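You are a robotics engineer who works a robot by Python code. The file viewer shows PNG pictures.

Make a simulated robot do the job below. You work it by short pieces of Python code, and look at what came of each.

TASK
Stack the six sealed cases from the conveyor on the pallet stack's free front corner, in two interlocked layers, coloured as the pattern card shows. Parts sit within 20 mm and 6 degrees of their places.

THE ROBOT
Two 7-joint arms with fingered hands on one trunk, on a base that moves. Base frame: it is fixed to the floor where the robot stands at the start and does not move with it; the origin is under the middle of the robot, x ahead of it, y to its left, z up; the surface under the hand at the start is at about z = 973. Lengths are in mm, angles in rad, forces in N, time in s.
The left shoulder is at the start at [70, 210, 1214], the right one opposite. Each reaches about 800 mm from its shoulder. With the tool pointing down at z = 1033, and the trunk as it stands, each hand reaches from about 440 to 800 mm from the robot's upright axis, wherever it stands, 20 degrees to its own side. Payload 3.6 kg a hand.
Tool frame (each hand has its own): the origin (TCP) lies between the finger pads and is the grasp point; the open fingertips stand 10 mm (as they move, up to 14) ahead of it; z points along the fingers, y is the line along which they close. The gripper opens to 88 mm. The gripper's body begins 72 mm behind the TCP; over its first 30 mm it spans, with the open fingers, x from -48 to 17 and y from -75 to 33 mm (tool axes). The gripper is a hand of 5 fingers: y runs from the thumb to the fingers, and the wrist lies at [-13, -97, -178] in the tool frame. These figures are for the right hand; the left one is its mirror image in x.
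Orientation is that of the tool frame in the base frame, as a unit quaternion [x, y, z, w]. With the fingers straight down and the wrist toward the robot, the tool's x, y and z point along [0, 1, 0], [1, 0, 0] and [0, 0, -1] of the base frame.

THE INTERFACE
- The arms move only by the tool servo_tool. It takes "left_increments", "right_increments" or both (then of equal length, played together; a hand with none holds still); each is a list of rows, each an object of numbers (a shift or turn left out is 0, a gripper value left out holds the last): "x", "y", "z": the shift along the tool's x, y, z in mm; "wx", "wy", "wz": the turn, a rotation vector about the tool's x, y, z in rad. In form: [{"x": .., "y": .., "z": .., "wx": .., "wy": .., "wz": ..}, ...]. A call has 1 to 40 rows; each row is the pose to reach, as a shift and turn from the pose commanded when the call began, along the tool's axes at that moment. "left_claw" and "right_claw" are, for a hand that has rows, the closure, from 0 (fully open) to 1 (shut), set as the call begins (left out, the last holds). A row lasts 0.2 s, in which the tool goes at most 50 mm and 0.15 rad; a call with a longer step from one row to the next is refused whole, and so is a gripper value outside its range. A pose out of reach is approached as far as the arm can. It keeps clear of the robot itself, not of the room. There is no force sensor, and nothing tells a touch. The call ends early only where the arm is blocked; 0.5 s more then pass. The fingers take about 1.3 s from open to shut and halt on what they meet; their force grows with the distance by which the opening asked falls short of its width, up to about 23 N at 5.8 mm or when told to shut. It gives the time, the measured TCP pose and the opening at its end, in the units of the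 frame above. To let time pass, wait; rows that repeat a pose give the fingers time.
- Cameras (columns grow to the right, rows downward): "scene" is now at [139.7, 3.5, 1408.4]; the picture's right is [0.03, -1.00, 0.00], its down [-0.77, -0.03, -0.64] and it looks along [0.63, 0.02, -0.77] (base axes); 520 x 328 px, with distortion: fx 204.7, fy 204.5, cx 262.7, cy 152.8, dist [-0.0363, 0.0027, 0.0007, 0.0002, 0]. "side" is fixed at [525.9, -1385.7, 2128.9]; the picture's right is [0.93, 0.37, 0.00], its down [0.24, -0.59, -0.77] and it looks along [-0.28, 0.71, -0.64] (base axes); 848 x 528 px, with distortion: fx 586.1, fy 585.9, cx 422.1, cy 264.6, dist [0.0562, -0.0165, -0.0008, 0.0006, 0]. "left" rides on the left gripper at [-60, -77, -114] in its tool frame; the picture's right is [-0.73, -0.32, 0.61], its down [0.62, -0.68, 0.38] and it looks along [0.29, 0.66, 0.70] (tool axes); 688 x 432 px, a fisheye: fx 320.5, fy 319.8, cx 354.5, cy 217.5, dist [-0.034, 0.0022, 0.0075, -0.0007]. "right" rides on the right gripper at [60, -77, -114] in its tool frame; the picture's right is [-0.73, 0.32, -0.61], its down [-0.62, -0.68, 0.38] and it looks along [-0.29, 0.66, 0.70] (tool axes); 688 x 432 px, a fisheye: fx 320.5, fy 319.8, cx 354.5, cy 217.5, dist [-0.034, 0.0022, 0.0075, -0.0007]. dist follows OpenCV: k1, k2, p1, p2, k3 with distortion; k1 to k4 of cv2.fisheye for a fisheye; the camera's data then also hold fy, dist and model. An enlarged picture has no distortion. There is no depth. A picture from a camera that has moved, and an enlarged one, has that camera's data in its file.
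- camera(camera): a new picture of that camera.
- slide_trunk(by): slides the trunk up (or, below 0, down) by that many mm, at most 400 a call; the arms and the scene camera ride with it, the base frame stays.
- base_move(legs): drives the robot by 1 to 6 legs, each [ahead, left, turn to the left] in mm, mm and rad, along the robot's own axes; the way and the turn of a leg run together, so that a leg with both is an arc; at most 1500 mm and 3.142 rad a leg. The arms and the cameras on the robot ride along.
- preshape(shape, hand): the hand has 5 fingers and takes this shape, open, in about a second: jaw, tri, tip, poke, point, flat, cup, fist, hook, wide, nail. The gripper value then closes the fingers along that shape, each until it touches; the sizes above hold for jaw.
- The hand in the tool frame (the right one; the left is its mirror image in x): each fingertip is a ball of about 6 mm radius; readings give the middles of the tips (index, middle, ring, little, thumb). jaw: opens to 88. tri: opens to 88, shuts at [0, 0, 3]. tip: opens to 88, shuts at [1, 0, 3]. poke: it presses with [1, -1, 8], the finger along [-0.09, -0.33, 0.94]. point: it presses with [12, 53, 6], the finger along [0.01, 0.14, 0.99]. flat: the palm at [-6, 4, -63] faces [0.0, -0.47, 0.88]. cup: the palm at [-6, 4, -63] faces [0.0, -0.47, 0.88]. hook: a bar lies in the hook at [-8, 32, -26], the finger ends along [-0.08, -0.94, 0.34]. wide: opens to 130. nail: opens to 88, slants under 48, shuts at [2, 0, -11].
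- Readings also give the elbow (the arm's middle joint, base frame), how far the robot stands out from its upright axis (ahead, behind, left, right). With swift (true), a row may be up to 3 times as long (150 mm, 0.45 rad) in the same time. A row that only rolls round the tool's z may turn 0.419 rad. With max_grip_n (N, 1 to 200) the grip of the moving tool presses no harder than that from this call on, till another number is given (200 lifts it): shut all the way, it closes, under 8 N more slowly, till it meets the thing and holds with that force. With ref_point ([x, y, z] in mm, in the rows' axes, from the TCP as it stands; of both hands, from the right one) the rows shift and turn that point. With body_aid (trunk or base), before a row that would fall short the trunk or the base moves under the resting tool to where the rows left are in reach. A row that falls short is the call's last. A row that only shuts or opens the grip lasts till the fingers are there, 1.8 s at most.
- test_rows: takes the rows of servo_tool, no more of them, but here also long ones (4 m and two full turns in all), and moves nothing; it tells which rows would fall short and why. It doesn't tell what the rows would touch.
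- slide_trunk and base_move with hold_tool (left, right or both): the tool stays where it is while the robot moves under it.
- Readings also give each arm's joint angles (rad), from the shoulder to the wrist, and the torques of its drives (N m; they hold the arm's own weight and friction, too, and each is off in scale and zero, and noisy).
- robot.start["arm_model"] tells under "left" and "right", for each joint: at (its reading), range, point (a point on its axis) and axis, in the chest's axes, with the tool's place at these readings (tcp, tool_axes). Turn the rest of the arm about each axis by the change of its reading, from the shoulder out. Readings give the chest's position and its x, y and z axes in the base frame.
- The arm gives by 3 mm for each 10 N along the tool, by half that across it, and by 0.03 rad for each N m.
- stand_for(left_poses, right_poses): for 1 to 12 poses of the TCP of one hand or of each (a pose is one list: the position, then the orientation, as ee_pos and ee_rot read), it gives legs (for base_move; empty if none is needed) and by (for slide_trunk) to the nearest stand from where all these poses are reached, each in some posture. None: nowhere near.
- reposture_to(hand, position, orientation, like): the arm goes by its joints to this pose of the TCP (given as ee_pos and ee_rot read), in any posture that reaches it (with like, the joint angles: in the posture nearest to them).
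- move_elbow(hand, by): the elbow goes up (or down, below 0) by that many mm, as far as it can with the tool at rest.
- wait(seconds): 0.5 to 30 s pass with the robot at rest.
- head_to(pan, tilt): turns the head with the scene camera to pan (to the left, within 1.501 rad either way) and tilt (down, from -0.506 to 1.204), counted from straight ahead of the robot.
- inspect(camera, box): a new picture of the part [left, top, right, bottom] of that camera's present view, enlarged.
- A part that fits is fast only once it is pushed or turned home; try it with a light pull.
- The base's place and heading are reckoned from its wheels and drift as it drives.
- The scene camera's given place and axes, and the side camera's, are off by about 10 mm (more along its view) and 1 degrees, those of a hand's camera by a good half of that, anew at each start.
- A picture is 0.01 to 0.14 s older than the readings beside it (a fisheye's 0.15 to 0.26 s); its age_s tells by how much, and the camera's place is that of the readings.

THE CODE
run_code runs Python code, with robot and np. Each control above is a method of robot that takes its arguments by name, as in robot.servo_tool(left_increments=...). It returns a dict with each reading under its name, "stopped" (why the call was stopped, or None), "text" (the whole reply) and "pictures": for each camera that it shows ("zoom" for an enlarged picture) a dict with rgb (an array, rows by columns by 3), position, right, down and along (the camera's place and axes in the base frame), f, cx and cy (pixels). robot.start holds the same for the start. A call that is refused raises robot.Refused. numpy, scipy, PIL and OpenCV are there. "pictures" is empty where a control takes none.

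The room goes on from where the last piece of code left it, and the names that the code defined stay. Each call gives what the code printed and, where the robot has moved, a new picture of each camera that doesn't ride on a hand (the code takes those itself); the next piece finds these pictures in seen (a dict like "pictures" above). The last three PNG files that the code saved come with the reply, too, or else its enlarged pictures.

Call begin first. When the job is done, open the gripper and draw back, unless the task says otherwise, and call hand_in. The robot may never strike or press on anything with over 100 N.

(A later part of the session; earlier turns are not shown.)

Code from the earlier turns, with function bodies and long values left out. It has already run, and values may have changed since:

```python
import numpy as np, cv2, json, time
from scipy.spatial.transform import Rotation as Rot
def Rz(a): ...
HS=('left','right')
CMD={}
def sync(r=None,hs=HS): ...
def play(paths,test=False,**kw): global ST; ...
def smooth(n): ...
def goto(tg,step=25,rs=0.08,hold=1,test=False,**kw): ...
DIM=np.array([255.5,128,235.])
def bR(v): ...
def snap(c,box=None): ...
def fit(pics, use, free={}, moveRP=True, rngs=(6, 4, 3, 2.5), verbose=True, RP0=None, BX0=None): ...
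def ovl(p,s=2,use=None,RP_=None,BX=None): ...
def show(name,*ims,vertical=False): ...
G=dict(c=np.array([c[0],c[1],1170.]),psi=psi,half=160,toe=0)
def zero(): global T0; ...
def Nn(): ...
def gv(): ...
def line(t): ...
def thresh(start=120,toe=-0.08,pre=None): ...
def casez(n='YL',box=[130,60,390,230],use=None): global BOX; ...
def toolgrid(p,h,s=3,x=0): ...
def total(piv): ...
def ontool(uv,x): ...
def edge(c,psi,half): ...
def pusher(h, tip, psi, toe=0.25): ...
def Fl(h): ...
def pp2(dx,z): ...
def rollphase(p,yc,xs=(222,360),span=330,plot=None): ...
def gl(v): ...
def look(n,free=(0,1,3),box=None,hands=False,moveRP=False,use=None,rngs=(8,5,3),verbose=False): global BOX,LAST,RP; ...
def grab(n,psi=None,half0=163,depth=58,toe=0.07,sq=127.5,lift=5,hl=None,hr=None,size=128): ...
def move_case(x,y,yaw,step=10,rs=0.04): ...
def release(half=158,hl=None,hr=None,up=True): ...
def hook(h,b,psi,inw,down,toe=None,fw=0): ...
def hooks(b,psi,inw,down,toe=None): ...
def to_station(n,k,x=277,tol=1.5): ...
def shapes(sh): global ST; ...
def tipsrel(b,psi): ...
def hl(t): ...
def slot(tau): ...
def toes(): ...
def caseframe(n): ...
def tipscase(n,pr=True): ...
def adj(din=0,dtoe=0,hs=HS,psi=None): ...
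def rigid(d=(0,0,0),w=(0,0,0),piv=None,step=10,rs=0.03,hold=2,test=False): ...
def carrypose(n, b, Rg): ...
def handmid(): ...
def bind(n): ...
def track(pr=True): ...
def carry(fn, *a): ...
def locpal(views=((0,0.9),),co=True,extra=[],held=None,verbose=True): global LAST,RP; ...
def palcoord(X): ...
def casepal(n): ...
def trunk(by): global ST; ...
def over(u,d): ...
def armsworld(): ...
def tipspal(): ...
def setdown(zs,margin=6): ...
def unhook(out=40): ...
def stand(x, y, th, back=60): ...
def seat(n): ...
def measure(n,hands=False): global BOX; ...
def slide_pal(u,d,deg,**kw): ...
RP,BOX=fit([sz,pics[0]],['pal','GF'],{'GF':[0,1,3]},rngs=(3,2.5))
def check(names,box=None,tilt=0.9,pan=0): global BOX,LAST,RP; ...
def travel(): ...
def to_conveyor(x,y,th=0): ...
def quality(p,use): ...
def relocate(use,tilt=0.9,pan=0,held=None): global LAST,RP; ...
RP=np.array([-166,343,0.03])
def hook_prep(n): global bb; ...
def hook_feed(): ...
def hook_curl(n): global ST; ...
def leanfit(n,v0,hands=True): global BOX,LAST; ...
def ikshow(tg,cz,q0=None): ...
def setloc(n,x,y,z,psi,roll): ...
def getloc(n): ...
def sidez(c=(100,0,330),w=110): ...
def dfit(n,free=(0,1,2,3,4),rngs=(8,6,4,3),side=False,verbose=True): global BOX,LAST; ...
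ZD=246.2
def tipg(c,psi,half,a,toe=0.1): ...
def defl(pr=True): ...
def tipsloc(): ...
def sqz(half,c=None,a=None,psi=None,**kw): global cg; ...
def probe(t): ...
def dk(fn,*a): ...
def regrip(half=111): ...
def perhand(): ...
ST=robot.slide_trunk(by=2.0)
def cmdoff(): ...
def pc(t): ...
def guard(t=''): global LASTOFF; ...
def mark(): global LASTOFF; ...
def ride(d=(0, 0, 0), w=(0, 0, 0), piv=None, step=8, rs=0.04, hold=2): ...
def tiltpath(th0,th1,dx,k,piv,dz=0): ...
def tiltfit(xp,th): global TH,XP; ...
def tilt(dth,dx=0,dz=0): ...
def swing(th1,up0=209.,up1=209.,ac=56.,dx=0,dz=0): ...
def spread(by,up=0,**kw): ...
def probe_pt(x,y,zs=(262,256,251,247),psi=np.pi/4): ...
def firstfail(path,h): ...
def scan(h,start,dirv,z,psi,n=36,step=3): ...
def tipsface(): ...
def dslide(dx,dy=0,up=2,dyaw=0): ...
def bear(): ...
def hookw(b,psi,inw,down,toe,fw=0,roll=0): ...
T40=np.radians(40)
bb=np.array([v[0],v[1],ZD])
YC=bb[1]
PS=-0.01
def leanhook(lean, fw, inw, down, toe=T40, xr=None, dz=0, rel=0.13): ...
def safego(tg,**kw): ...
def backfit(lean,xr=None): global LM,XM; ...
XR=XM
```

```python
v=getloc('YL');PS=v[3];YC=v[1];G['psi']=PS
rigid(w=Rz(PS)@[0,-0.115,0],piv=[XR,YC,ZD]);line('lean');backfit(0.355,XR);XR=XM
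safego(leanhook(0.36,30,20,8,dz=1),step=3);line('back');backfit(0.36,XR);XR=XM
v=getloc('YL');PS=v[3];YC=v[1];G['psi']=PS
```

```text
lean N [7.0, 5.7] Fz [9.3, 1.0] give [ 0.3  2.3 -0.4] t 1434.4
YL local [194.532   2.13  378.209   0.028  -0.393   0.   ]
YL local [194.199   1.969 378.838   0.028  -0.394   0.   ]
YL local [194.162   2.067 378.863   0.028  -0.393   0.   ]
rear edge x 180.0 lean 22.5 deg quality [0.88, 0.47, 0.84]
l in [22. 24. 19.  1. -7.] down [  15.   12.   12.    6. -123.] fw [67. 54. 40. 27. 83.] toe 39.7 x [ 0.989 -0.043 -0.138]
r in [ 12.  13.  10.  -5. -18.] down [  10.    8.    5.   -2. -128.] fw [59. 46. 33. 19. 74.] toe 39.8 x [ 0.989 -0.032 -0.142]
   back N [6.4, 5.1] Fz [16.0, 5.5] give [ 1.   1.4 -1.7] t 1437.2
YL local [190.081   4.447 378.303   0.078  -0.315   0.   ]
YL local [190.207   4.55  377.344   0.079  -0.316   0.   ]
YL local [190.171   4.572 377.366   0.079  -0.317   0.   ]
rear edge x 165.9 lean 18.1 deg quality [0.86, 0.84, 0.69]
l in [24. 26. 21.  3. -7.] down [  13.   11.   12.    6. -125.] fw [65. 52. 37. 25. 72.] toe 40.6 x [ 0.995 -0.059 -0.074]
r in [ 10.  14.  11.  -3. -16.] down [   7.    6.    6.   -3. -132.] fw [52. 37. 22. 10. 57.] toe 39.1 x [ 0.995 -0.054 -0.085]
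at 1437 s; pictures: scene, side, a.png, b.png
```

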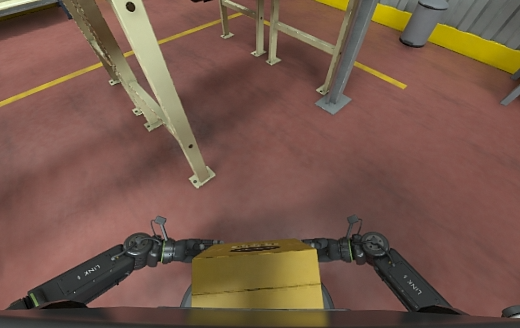

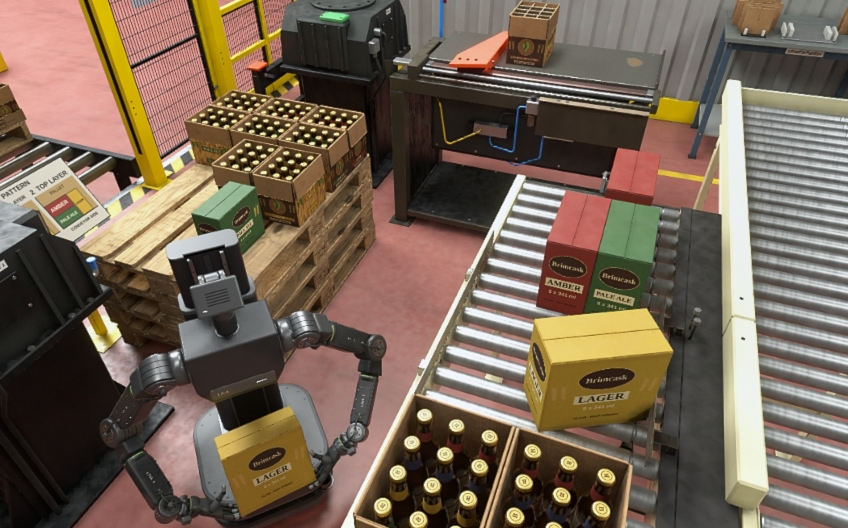

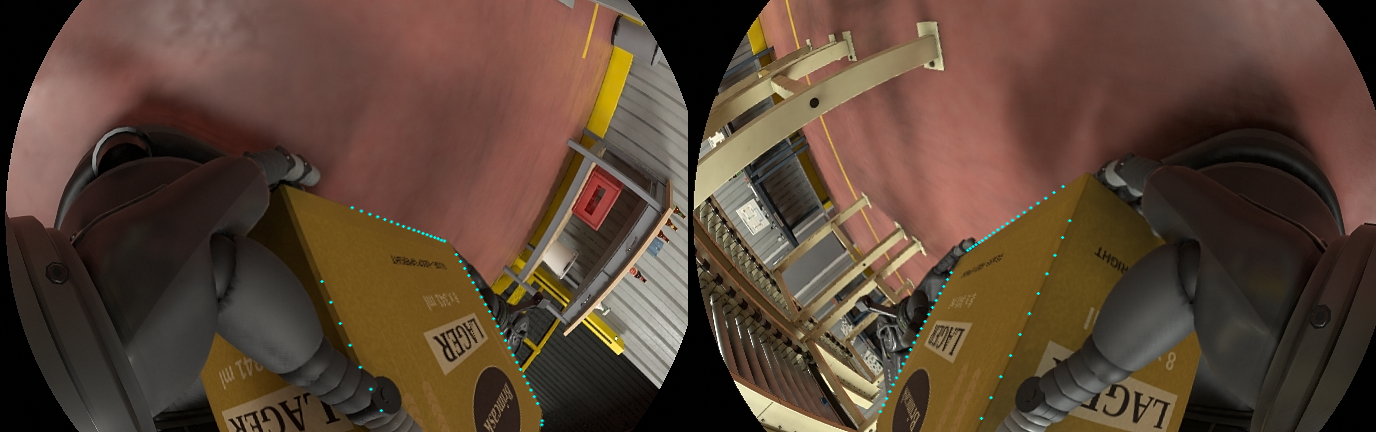

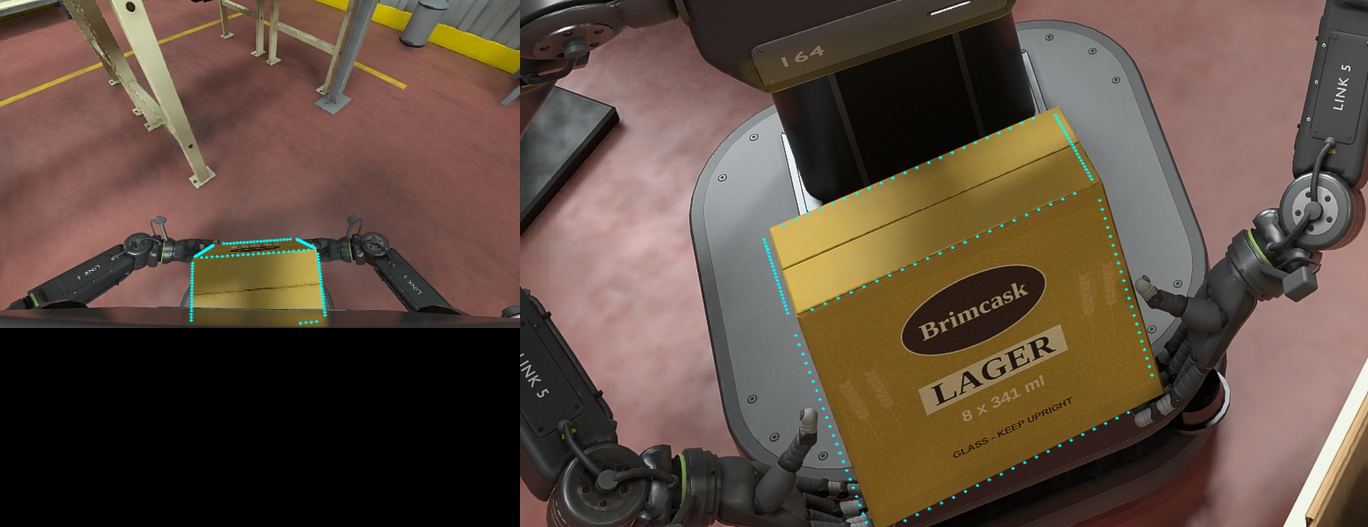

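```python
def remeasure(lean=None):
    global XR,YC,PS
    backfit(LM if lean is None else lean,XR);XR=XM;v=getloc('YL');PS=v[3];G['psi']=PS
    # middle of the rear bottom edge
    Rb=Rz(-RP[2])@bR(BOX['YL']);e=v[:3]+Rb@[0,DIM[1]/2,-DIM[2]/2];XR,YC=e[0],e[1]
def one(h,fw,inw,down,dz=0,lean=None,**kw):
    safego({h:leanhook(LM if lean is None else lean,fw,inw,down,dz=dz)[h]},**kw)
def nudge(h,d): safego({h:(CMD[h][0]+np.array(d,float),CMD[h][1])},step=3)
remeasure()
nudge('left',[-2,0,7]);line('left up');remeasure(LM+0.05)
nudge('right',[0,0,-3]);one('right',10,21,13);line('right back');remeasure()
```

```text
YL local [190.246   4.524 377.376   0.079  -0.314   0.   ]
YL local [190.206   4.519 377.302   0.079  -0.316   0.   ]
YL local [190.179   4.572 377.355   0.079  -0.317   0.   ]
rear edge x 165.9 lean 18.2 deg quality [0.85, 0.84, 0.69]
l in [24. 26. 21.  3. -7.] down [  13.   11.   12.    6. -125.] fw [65. 52. 37. 25. 72.] toe 40.6 x [ 0.995 -0.059 -0.074]
r in [ 10.  14.  11.  -3. -16.] down [   7.    6.    6.   -3. -132.] fw [52. 37. 22. 10. 57.] toe 39.1 x [ 0.995 -0.054 -0.085]
   left up N [6.1, 4.6] Fz [12.4, 1.2] give [ 1.1  1.5 -1.6] t 1438.9
YL local [174.829   3.958 378.427   0.087  -0.408   0.   ]
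YL local [176.712  13.74  379.045   0.042  -0.436   0.   ]
YL local [176.828  15.05  379.328   0.037  -0.458   0.   ]
rear edge x 171.3 lean 26.2 deg quality [0.35, 0.14, 0.19]
l in [31. 32. 28. 12.  1.] down [  19.   15.   14.    6. -117.] fw [54. 41. 27. 15. 80.] toe 40.1 x [ 0.976 -0.021 -0.217]
r in [  4.   7.   2. -11. -25.] down [  23.   19.   19.    7. -113.] fw [49. 34. 21.  9. 75.] toe 39.8 x [ 0.973 -0.016 -0.229]
   right back N [1.2, 3.8] Fz [3.4, -1.1] give [-0.2  0.1 -0.4] t 1443.2
YL local [177.471  14.877 379.485   0.035  -0.471   0.   ]
YL local [177.487  14.63  379.547   0.038  -0.468   0.   ]
YL local [177.574  14.315 379.536   0.038  -0.467   0.   ]
rear edge x 173.3 lean 26.8 deg quality [0.28, 0.14, 0.21]
l in [34. 36. 32. 14.  3.] down [  18.   14.   12.    5. -118.] fw [51. 38. 23. 10. 79.] toe 40.3 x [ 0.972 -0.018 -0.235]
r in [ 19.  21.  16.  -2. -12.] down [  13.   11.   12.    6. -124.] fw [ 22.   7.  -6. -21.  36.] toe 40.4 x [ 0.99   0.005 -0.14 ]
at 1443 s; pictures: scene, side, a.png, b.png
```

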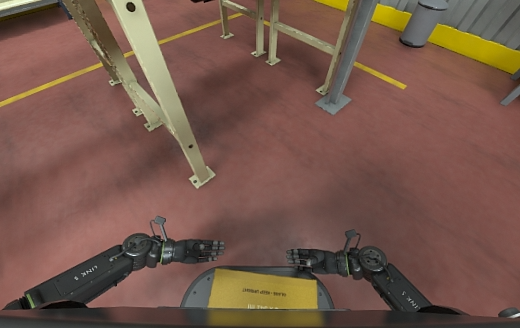

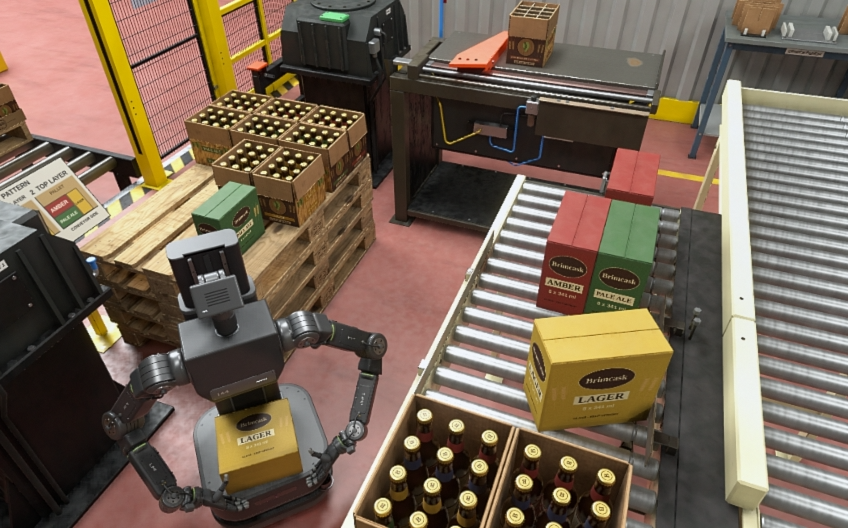

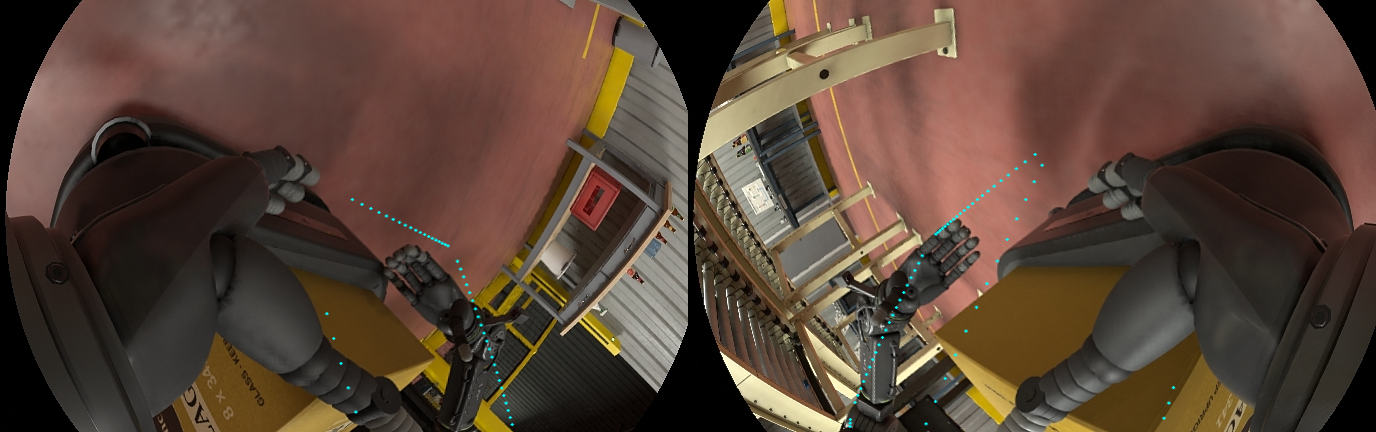

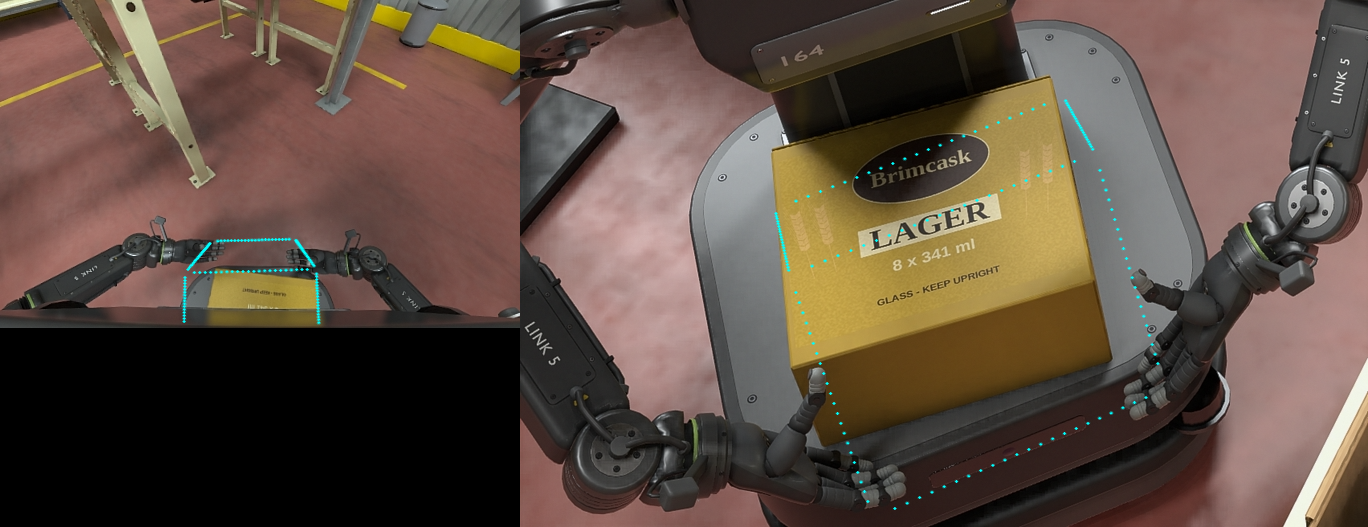

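```python
sync()
safego({h:(CMD[h][0]+[45,70*(1 if h=='left' else -1),40],CMD[h][1]) for h in HS},step=15);sync()
safego(tipg([300,2,420],0,225,1.5,toe=0.3),step=20,rs=0.07);sync();shapes('flat')
trunk(190);sync()
safego(tipg([150,0,450],0,185,1.75),step=20,rs=0.07);sync()
setloc('YL',72,-12,310.2,-0.1,-np.pi/2);dfit('YL',free=(0,1,3),rngs=(16,12,8,6,4,3));print([round(quality(p,['YL']),2) for p in LAST])
```

```text
trunk None 190 981.7
fit n=196 med=0.62 inl=0.74 RP [-510.604 -436.456   -0.756] {'YL': [-462.721, -489.311, 310.2, 0.72, -1.571, 0.0]}
YL local [ 71.098  -5.616 310.2    -0.095  -1.571   0.   ]
[0.8, 0.86, 0.7, 0.12]
at 1458 s; pictures: scene, side, a.png, b.png
```

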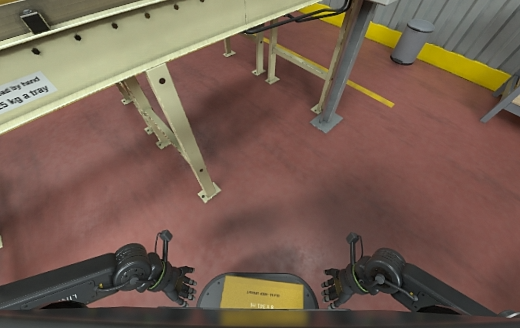

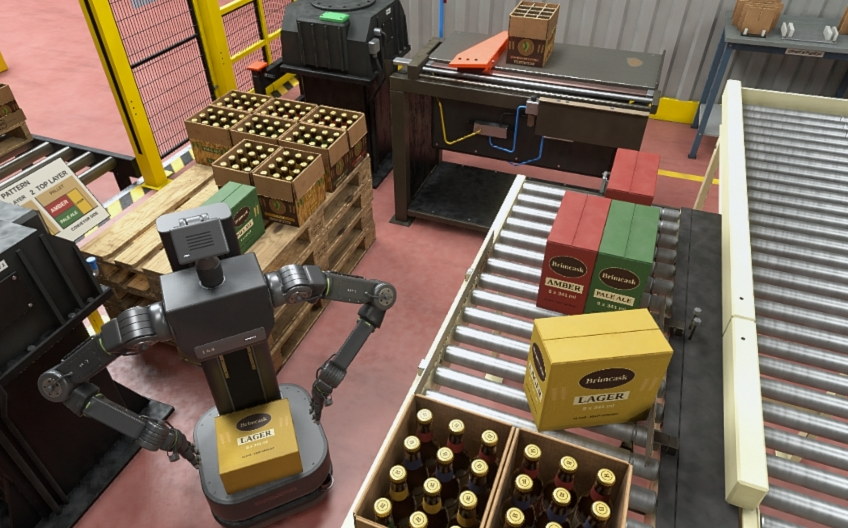

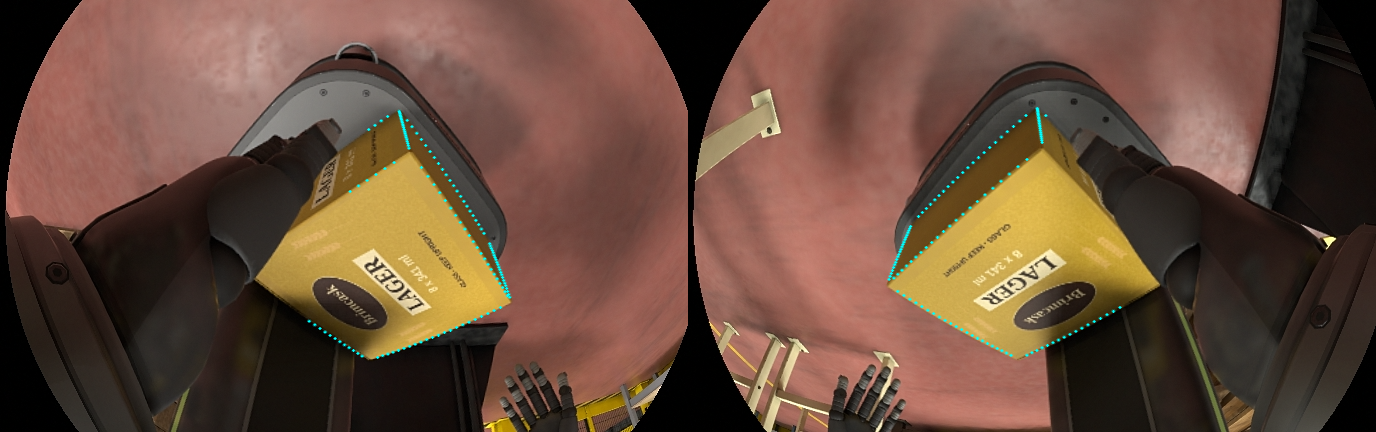

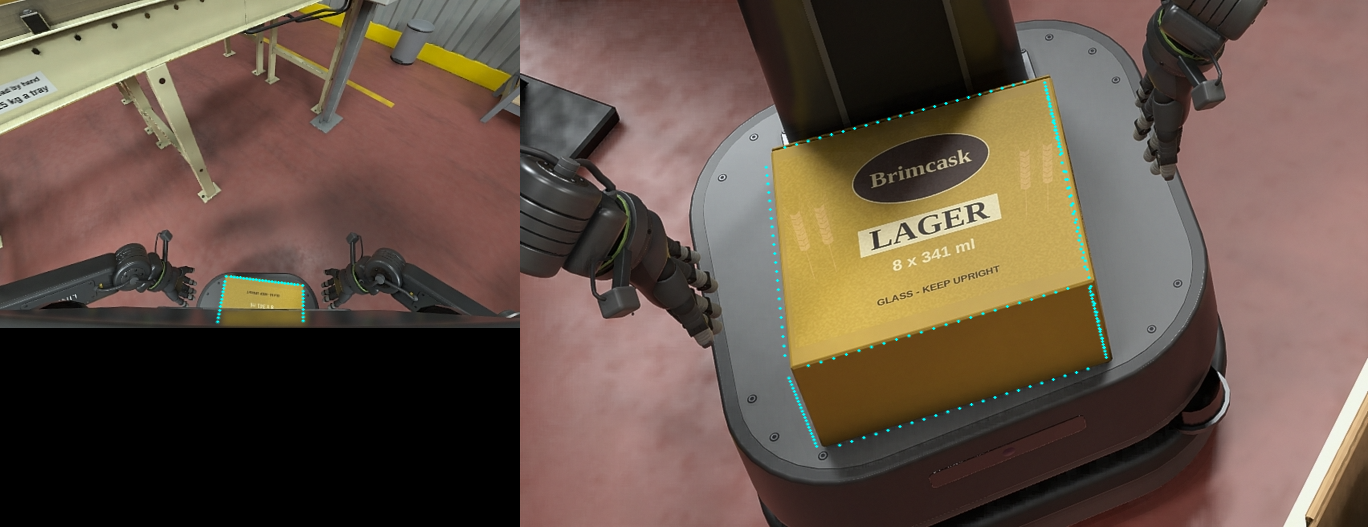

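```python
_,B_=fit([LAST[3]],['YL'],{'YL':(0,1,3)},moveRP=False,rngs=(14,10,6,4,3));SOFF=BOX['YL'][:3]-B_['YL'][:3];print(SOFF,B_['YL'][3]-BOX['YL'][3])
_sidez=sidez
def sidez(c=(150,0,340),w=110):
    p=_sidez(c,w);p['position']=np.array(p['position'],float)+SOFF;return p
def dfit(n,free=(0,1,3,4),rngs=(8,6,4,3),zfun=None,need=0.5,reps=3):
    global BOX,LAST,QL
    pics=[snap('scene'),snap('left'),snap('right'),sidez()]
    for i in range(reps if zfun else 1):
        _,BOX=fit(pics,[n],{n:free},moveRP=False,verbose=False,rngs=rngs if i==0 else rngs[-3:])
        if zfun: BOX[n][2]=zfun(BOX[n][4])
    LAST=pics;QL=[round(quality(p,[n]),2) for p in pics];print(n,'local',getloc(n),'quality',QL)
    show('a.png',ovl(pics[1],1,use=[n]),ovl(pics[2],1,use=[n]));show('b.png',ovl(pics[0],1,use=[n]),ovl(pics[3],1,use=[n]))
    assert np.nanmean(QL)>need,'poor fit'
ondeck=lambda r:ZD+DIM[2]/2*abs(np.cos(r))+DIM[1]/2*abs(np.sin(r))
dfit('YL',free=(0,1,3))
v=getloc('YL');G.update(psi=v[3],a=1.5);cg=np.r_[(v[:3]+Rz(v[3])@[-82,0,0])[:2],ZD+45]
for a in (1.3,1.5,1.7):
    P=[tipg(cg+[60,0,120],v[3],160,a),tipg(cg,v[3],152,a),tipg(cg,v[3],108,a)]
    print(a,play({h:[p[h] for p in P] for h in HS},test=True)['text'][:260].split('\n')[0])
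```

```text
fit n=128 med=0.54 inl=0.61 RP [-510.604 -436.456   -0.756] {'YL': [-460.375, -484.72, 310.2, 0.711, -1.571, 0.0]}
[-2.346 -4.591  0.   ] -0.008659860057527724
YL local [ 70.94   -5.08  310.2    -0.098  -1.571   0.   ] quality [0.8, 0.76, 0.72, 0.63]
1.3 right hand would fall short: row 1, 3 (row 1: joint 1, 5 at its end (1 is at the shoulder); short by 7.0 mm and 0.017 rad; no clear posture reaches the last pose from here; it does with the base 71.0 mm ahead and 71.0 to the left; it does with the tool turned 
1.5 right hand would fall short: row 3 (row 3: the arm would meet the robot's body; short by 14.0 mm and 0.0 rad; no clear posture reaches the last pose from here; it does with the base 71.0 mm ahead and 71.0 to the left; it does with the tool turned by [-0.087, 0
1.7 right hand would fall short: row 3 (row 3: the arm would meet the robot's body; short by 14.0 mm and 0.0 rad; no clear posture reaches the last pose from here; it does with the base 71.0 mm ahead and 71.0 to the left; it does with the tool turned by [-0.07, 0.
at 1458 s; pictures: scene, side, a.png, b.png
```

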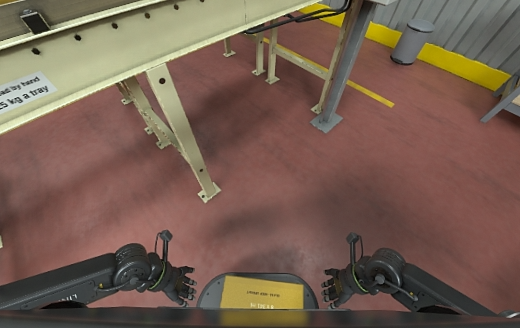

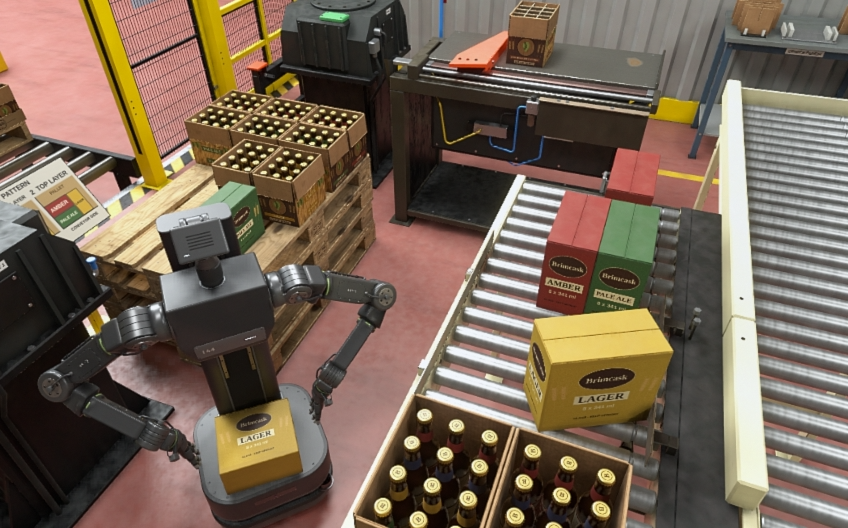

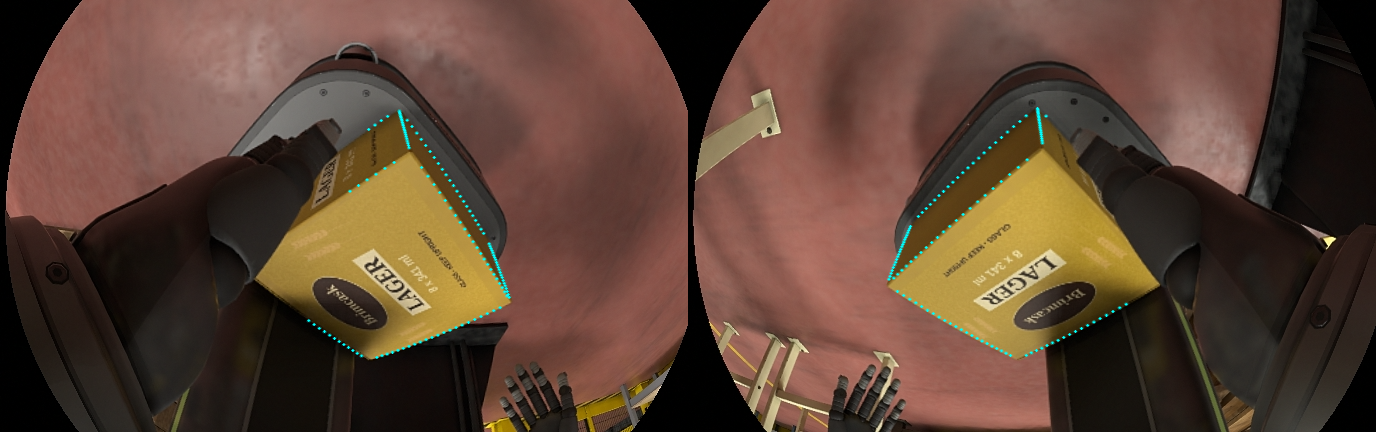

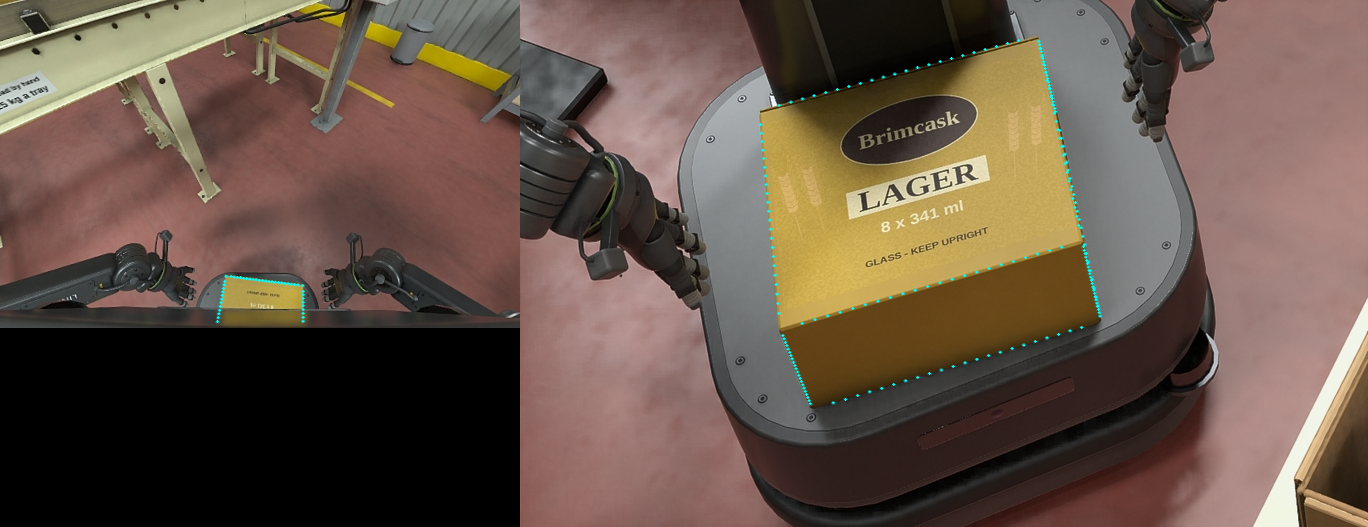

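```python
cg=np.r_[v[:2],ZD+42];safego(tipg(cg+[0,0,125],v[3],160,1.6),step=20);safego(tipg(cg,v[3],152,1.6),step=15);G['a']=1.6;zero()
sqz(110,hold=3);ride([0,0,5]);pc('grip')
ride([2,5,1],w=[0,0,0.11],piv=v[:3]);ride([0,0,-6]);spread(42);sync()
setloc('YL',72,0,310.2,0,-np.pi/2);dfit('YL',free=(0,1,3),rngs=(10,8,6,4,3))
v=getloc('YL');G.update(psi=v[3],a=1.5);cg=np.r_[(v[:3]+Rz(v[3])@[-80,0,0])[:2],ZD+42]
for a in (1.4,1.5,1.7):
    P=[tipg(cg,v[3],152,a),tipg(cg,v[3],108,a)]
    print(a,play({h:[p[h] for p in P] for h in HS},test=True)['text'][:260].split('\n')[0])
```

```text
grip l real [ -2.4 -14.6   2.6] mine [ -2.2 -15.9   3. ] | r real [ 1.5 18.1  2.5] mine [ 3.2 18.7  0.5] N [30.5, 34.1] t 1468.1
YL local [ 72.16    0.517 310.2    -0.036  -1.571   0.   ] quality [0.9, 0.88, 0.79, 0.56]
1.4 right hand would fall short: row 2 (row 2: the arm would meet the robot's body; short by 13.0 mm and 0.0 rad; no clear posture reaches the last pose from here; it does with the base 71.0 mm ahead and 71.0 to the left; it does with the tool turned by [-0.122, 0
1.5 right hand would fall short: row 2 (row 2: the arm would meet the robot's body; short by 11.0 mm and 0.0 rad; no clear posture reaches the last pose from here; it does with the base 71.0 mm ahead and 71.0 to the left; it does with the tool turned by [-0.105, 0
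1.7 every row is in reach
at 1474 s; pictures: scene, side, a.png, b.png
```

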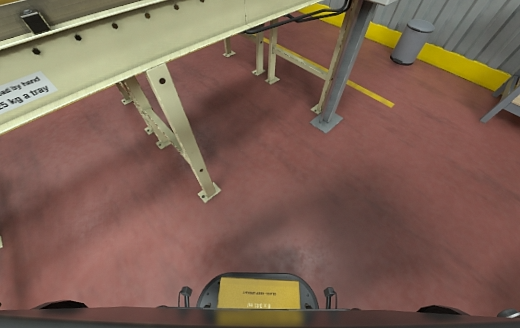

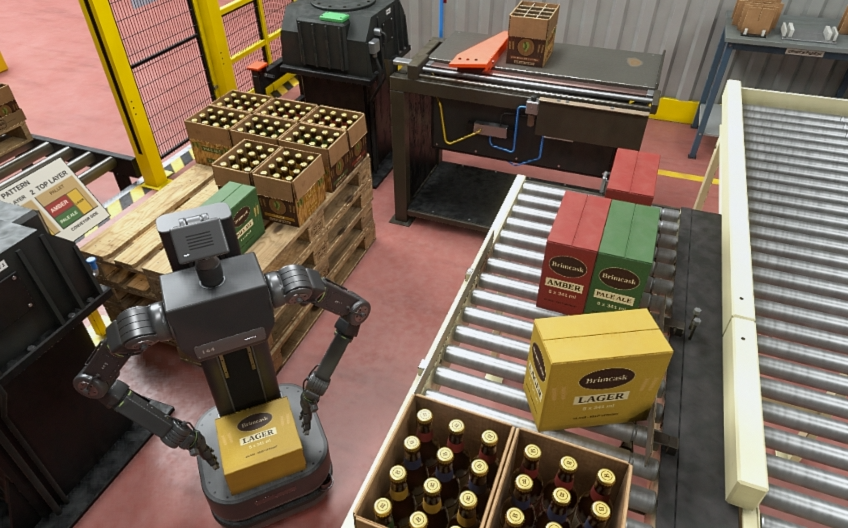

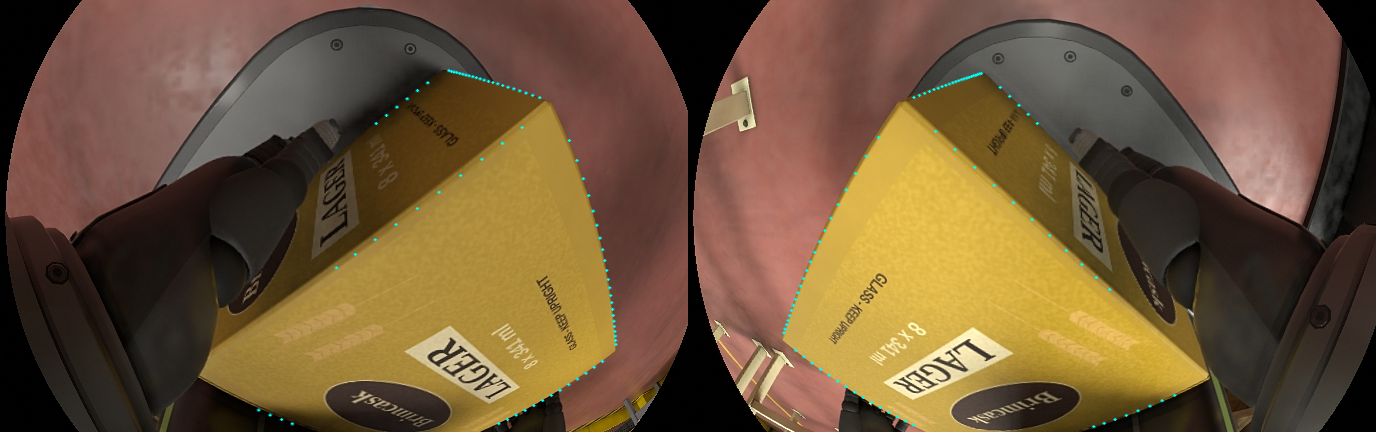

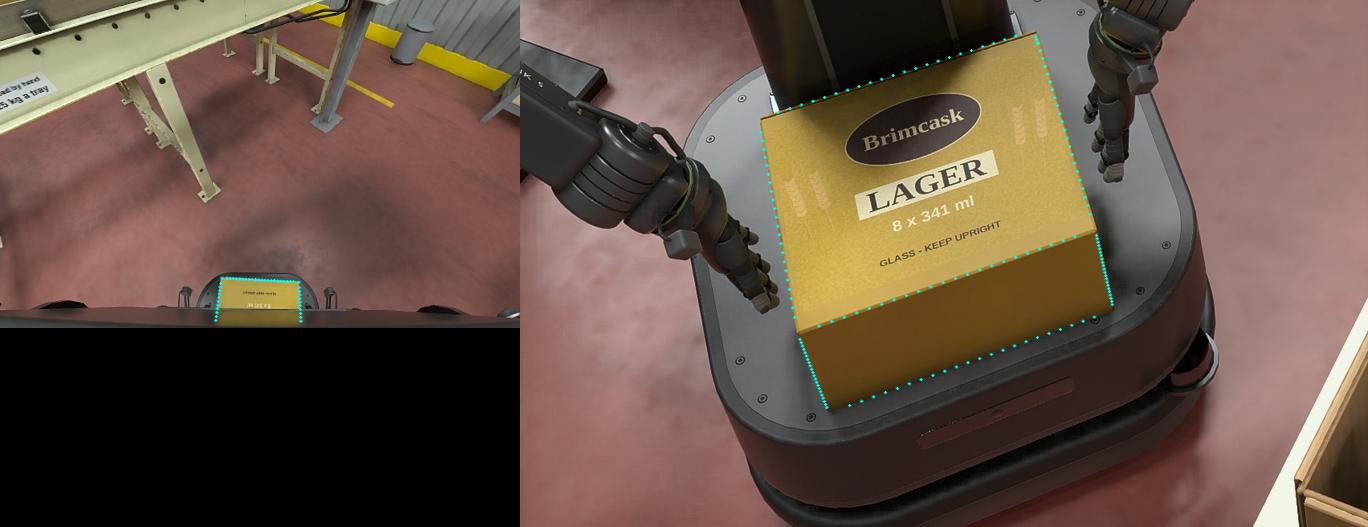

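```python
def ffit(xp,th):
    global XP,TH
    v=getloc('YL');r=-(np.pi/2-th)
    setloc('YL',xp-DIM[2]/2*np.cos(th)+DIM[1]/2*np.sin(th),v[1],ondeck(r),v[3],r)
    dfit('YL',rngs=(14,10,6,4,3),zfun=ondeck);v=getloc('YL');TH=np.pi/2+v[4];XP=v[0]+DIM[2]/2*np.cos(TH)-DIM[1]/2*np.sin(TH)
    print('pivot x %.1f tilt %.1f deg'%(XP,np.degrees(TH)));tipsface()
def ftilt(dth,dx=0,dz=0):
    k=int(np.clip(abs(dth)/0.03,3,36));pa=tiltpath(0,-dth,dx,k,np.array([XP,0,ZD]),dz)
    tr=play(pa,test=True);assert tr['text'].startswith('every'),tr['text'][:300]
    play(pa);assert not ST['stopped'];pc('tilt');ffit(XP+dx,TH+dth)
G['a']=1.7;safego(tipg(cg,v[3],152,1.7),step=12,rs=0.05);zero();safego(tipg(cg,v[3],109,1.7),step=5,hold=3);pc('grip')
XP=v[0]+DIM[2]/2;TH=0
ftilt(0.2,0,6)
assert TH>0.12
ftilt(0.33,0,0)
```

```text
grip l real [ -1.4 -19.6  -0.4] mine [ -0.7 -19.3  -1. ] | r real [ 1.7 18.9 -0.7] mine [ 1.3 19.9 -0.9] N [31.7, 31.9] t 1480.7
    tilt l real [ -1.2 -20.6   1.6] mine [ -0.1 -20.5   1.3] | r real [ 3.1 20.6  1.6] mine [ 2.7 21.1  1.9] N [34.5, 33.9] t 1482.9
YL local [ 85.177   1.374 332.677  -0.046  -1.365   0.   ] quality [0.9, 0.31, 0.85, 0.71]
pivot x 186.7 tilt 11.8 deg
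      left tips (fw, above bottom) [[-12.0, 178.0], [-19.0, 199.0], [-9.0, 216.0]]
      right tips (fw, above bottom) [[-11.0, 177.0], [-19.0, 197.0], [-8.0, 214.0]]
    tilt l real [ -1.4 -19.3   0.1] mine [ -0.5 -18.9  -0.3] | r real [ 0.5 22.2  1.6] mine [ 0.2 22.8  1.9] N [33.7, 37.9] t 1486.1
YL local [119.584   0.701 359.576  -0.034  -1.055   0.   ] quality [1.0, 0.28, 0.76, 0.91]
pivot x 189.9 tilt 29.6 deg
      left tips (fw, above bottom) [[-10.0, 178.0], [-16.0, 198.0], [-6.0, 215.0]]
      right tips (fw, above bottom) [[-7.0, 177.0], [-13.0, 197.0], [-3.0, 215.0]]
at 1486 s; pictures: scene, side, a.png, b.png
```

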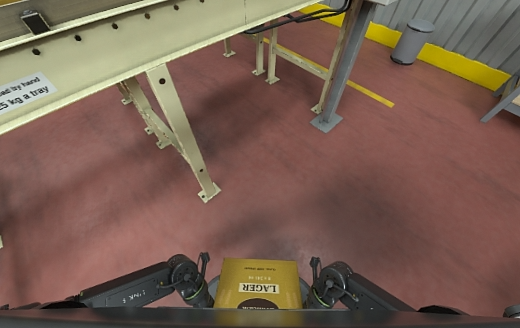

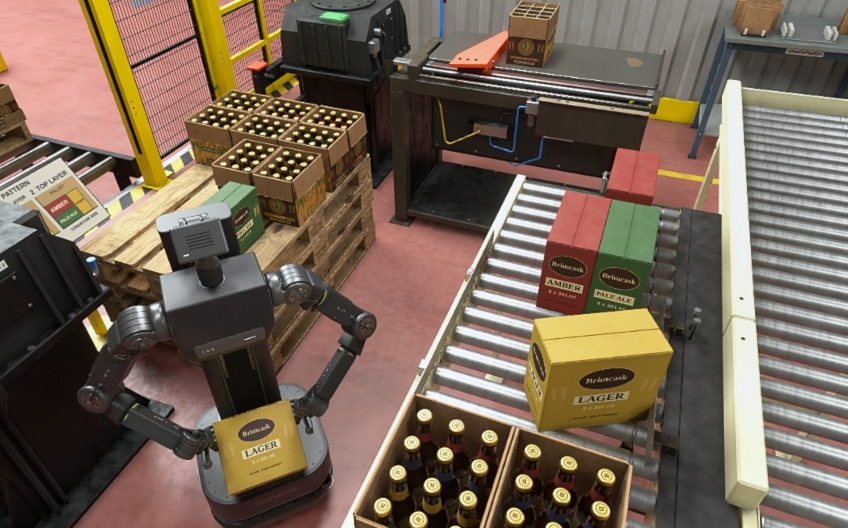

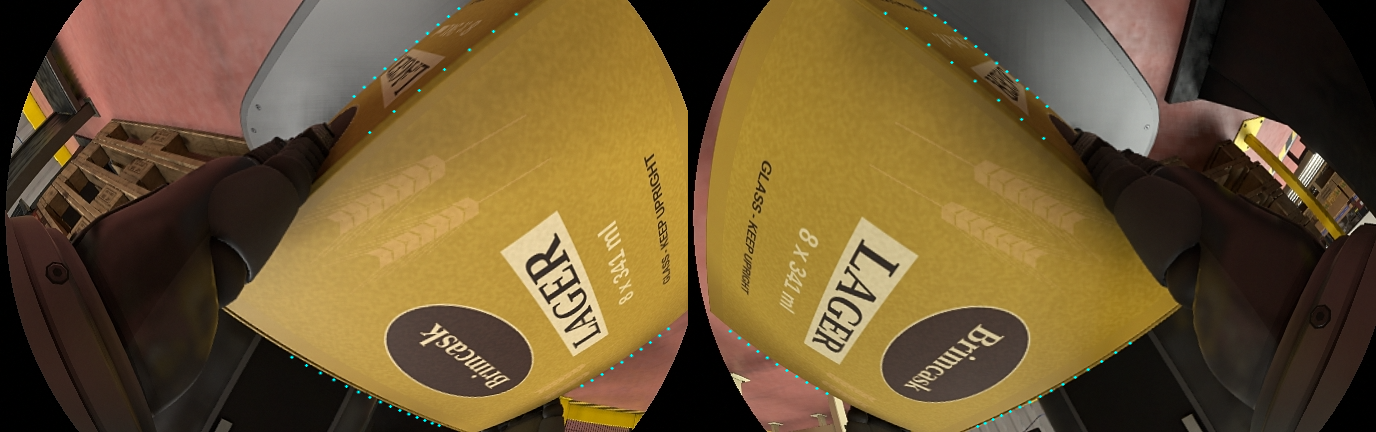

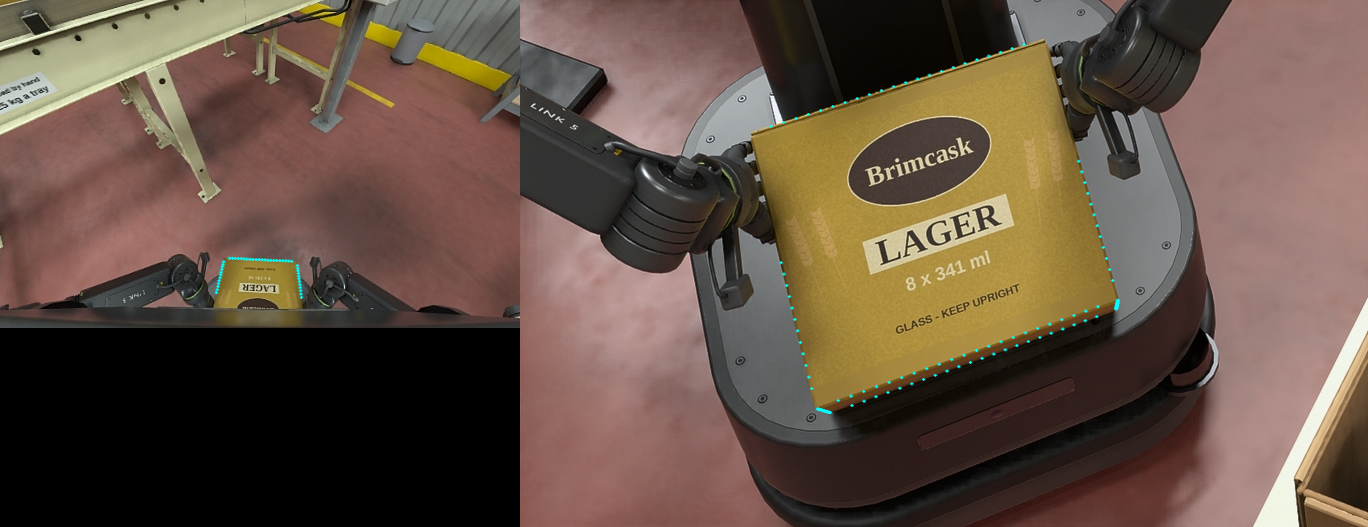

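```python
def fswing(th1,up=198.,ac=53.,dx=0,dz=0):
    P=lambda th:np.array([-up*np.cos(th)+ac*np.sin(th),0,up*np.sin(th)+ac*np.cos(th)])
    k=int(np.clip(abs(th1-TH)/0.025,3,36));pa={h:[] for h in HS}
    for t in list(smooth(k))+[1,1]:
        d=P(TH+(th1-TH)*t)-P(TH)+np.array([dx,0,dz])*t
        for h in HS: pa[h].append((CMD[h][0]+d,CMD[h][1]))
    tr=play(pa,test=True);assert tr['text'].startswith('every'),tr['text'][:300]
    play(pa);assert not ST['stopped'];pc('swing');ffit(XP,th1)
ftilt(0.15,-3,0)
fswing(np.radians(50),dz=-1)
fswing(np.radians(62),dz=-2)
fswing(np.radians(74),dz=-1)
```

```text
tilt l real [ -1.9 -19.1   0. ] mine [ -1.1 -18.7  -0.4] | r real [-1.8 22.   0.7] mine [-2.1 22.6  1. ] N [35.6, 39.3] t 1488.1
YL local [136.191   0.293 369.7    -0.021  -0.887   0.   ] quality [0.78, 0.5, 0.77, 0.62]
pivot x 186.6 tilt 39.2 deg
      left tips (fw, above bottom) [[-12.0, 177.0], [-18.0, 196.0], [-8.0, 213.0]]
      right tips (fw, above bottom) [[-8.0, 178.0], [-15.0, 199.0], [-5.0, 216.0]]
    swing l real [ -4.1 -19.7  -0. ] mine [ -3.5 -18.8  -0.5] | r real [-2.1 24.   0.8] mine [-2.4 23.9  1.5] N [34.7, 39.4] t 1490.7
YL local [159.025  -0.109 377.3    -0.039  -0.686   0.   ] quality [0.93, 0.59, 0.62, 0.64]
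pivot x 183.8 tilt 50.7 deg
      left tips (fw, above bottom) [[-8.0, 175.0], [-18.0, 193.0], [-12.0, 212.0]]
      right tips (fw, above bottom) [[-4.0, 176.0], [-14.0, 194.0], [-7.0, 213.0]]
    swing l real [ -3.5 -16.9  -1.1] mine [ -2.8 -16.2  -1.7] | r real [-0.5 23.1  0.4] mine [-1.2 23.4  1. ] N [33.5, 40.6] t 1493.2
YL local [186.876  -0.799 379.598  -0.039  -0.493   0.   ] quality [0.73, 0.39, 0.62, 0.74]
pivot x 186.0 tilt 61.8 deg
      left tips (fw, above bottom) [[-6.0, 175.0], [-20.0, 192.0], [-17.0, 212.0]]
      right tips (fw, above bottom) [[-3.0, 176.0], [-16.0, 193.0], [-13.0, 213.0]]
    swing l real [ -5.  -16.2  -2.1] mine [ -3.8 -15.9  -2.4] | r real [-4.7 25.8 -0.8] mine [-5.1 26.  -0.4] N [31.1, 43.8] t 1495.9
YL local [216.813  -1.743 376.48   -0.032  -0.283   0.   ] quality [1.0, 0.54, 0.66, 0.85]
pivot x 188.1 tilt 73.8 deg
      left tips (fw, above bottom) [[-0.0, 178.0], [-18.0, 190.0], [-19.0, 210.0]]
      right tips (fw, above bottom) [[3.0, 179.0], [-15.0, 191.0], [-16.0, 211.0]]
at 1496 s; pictures: scene, side, a.png, b.png
```

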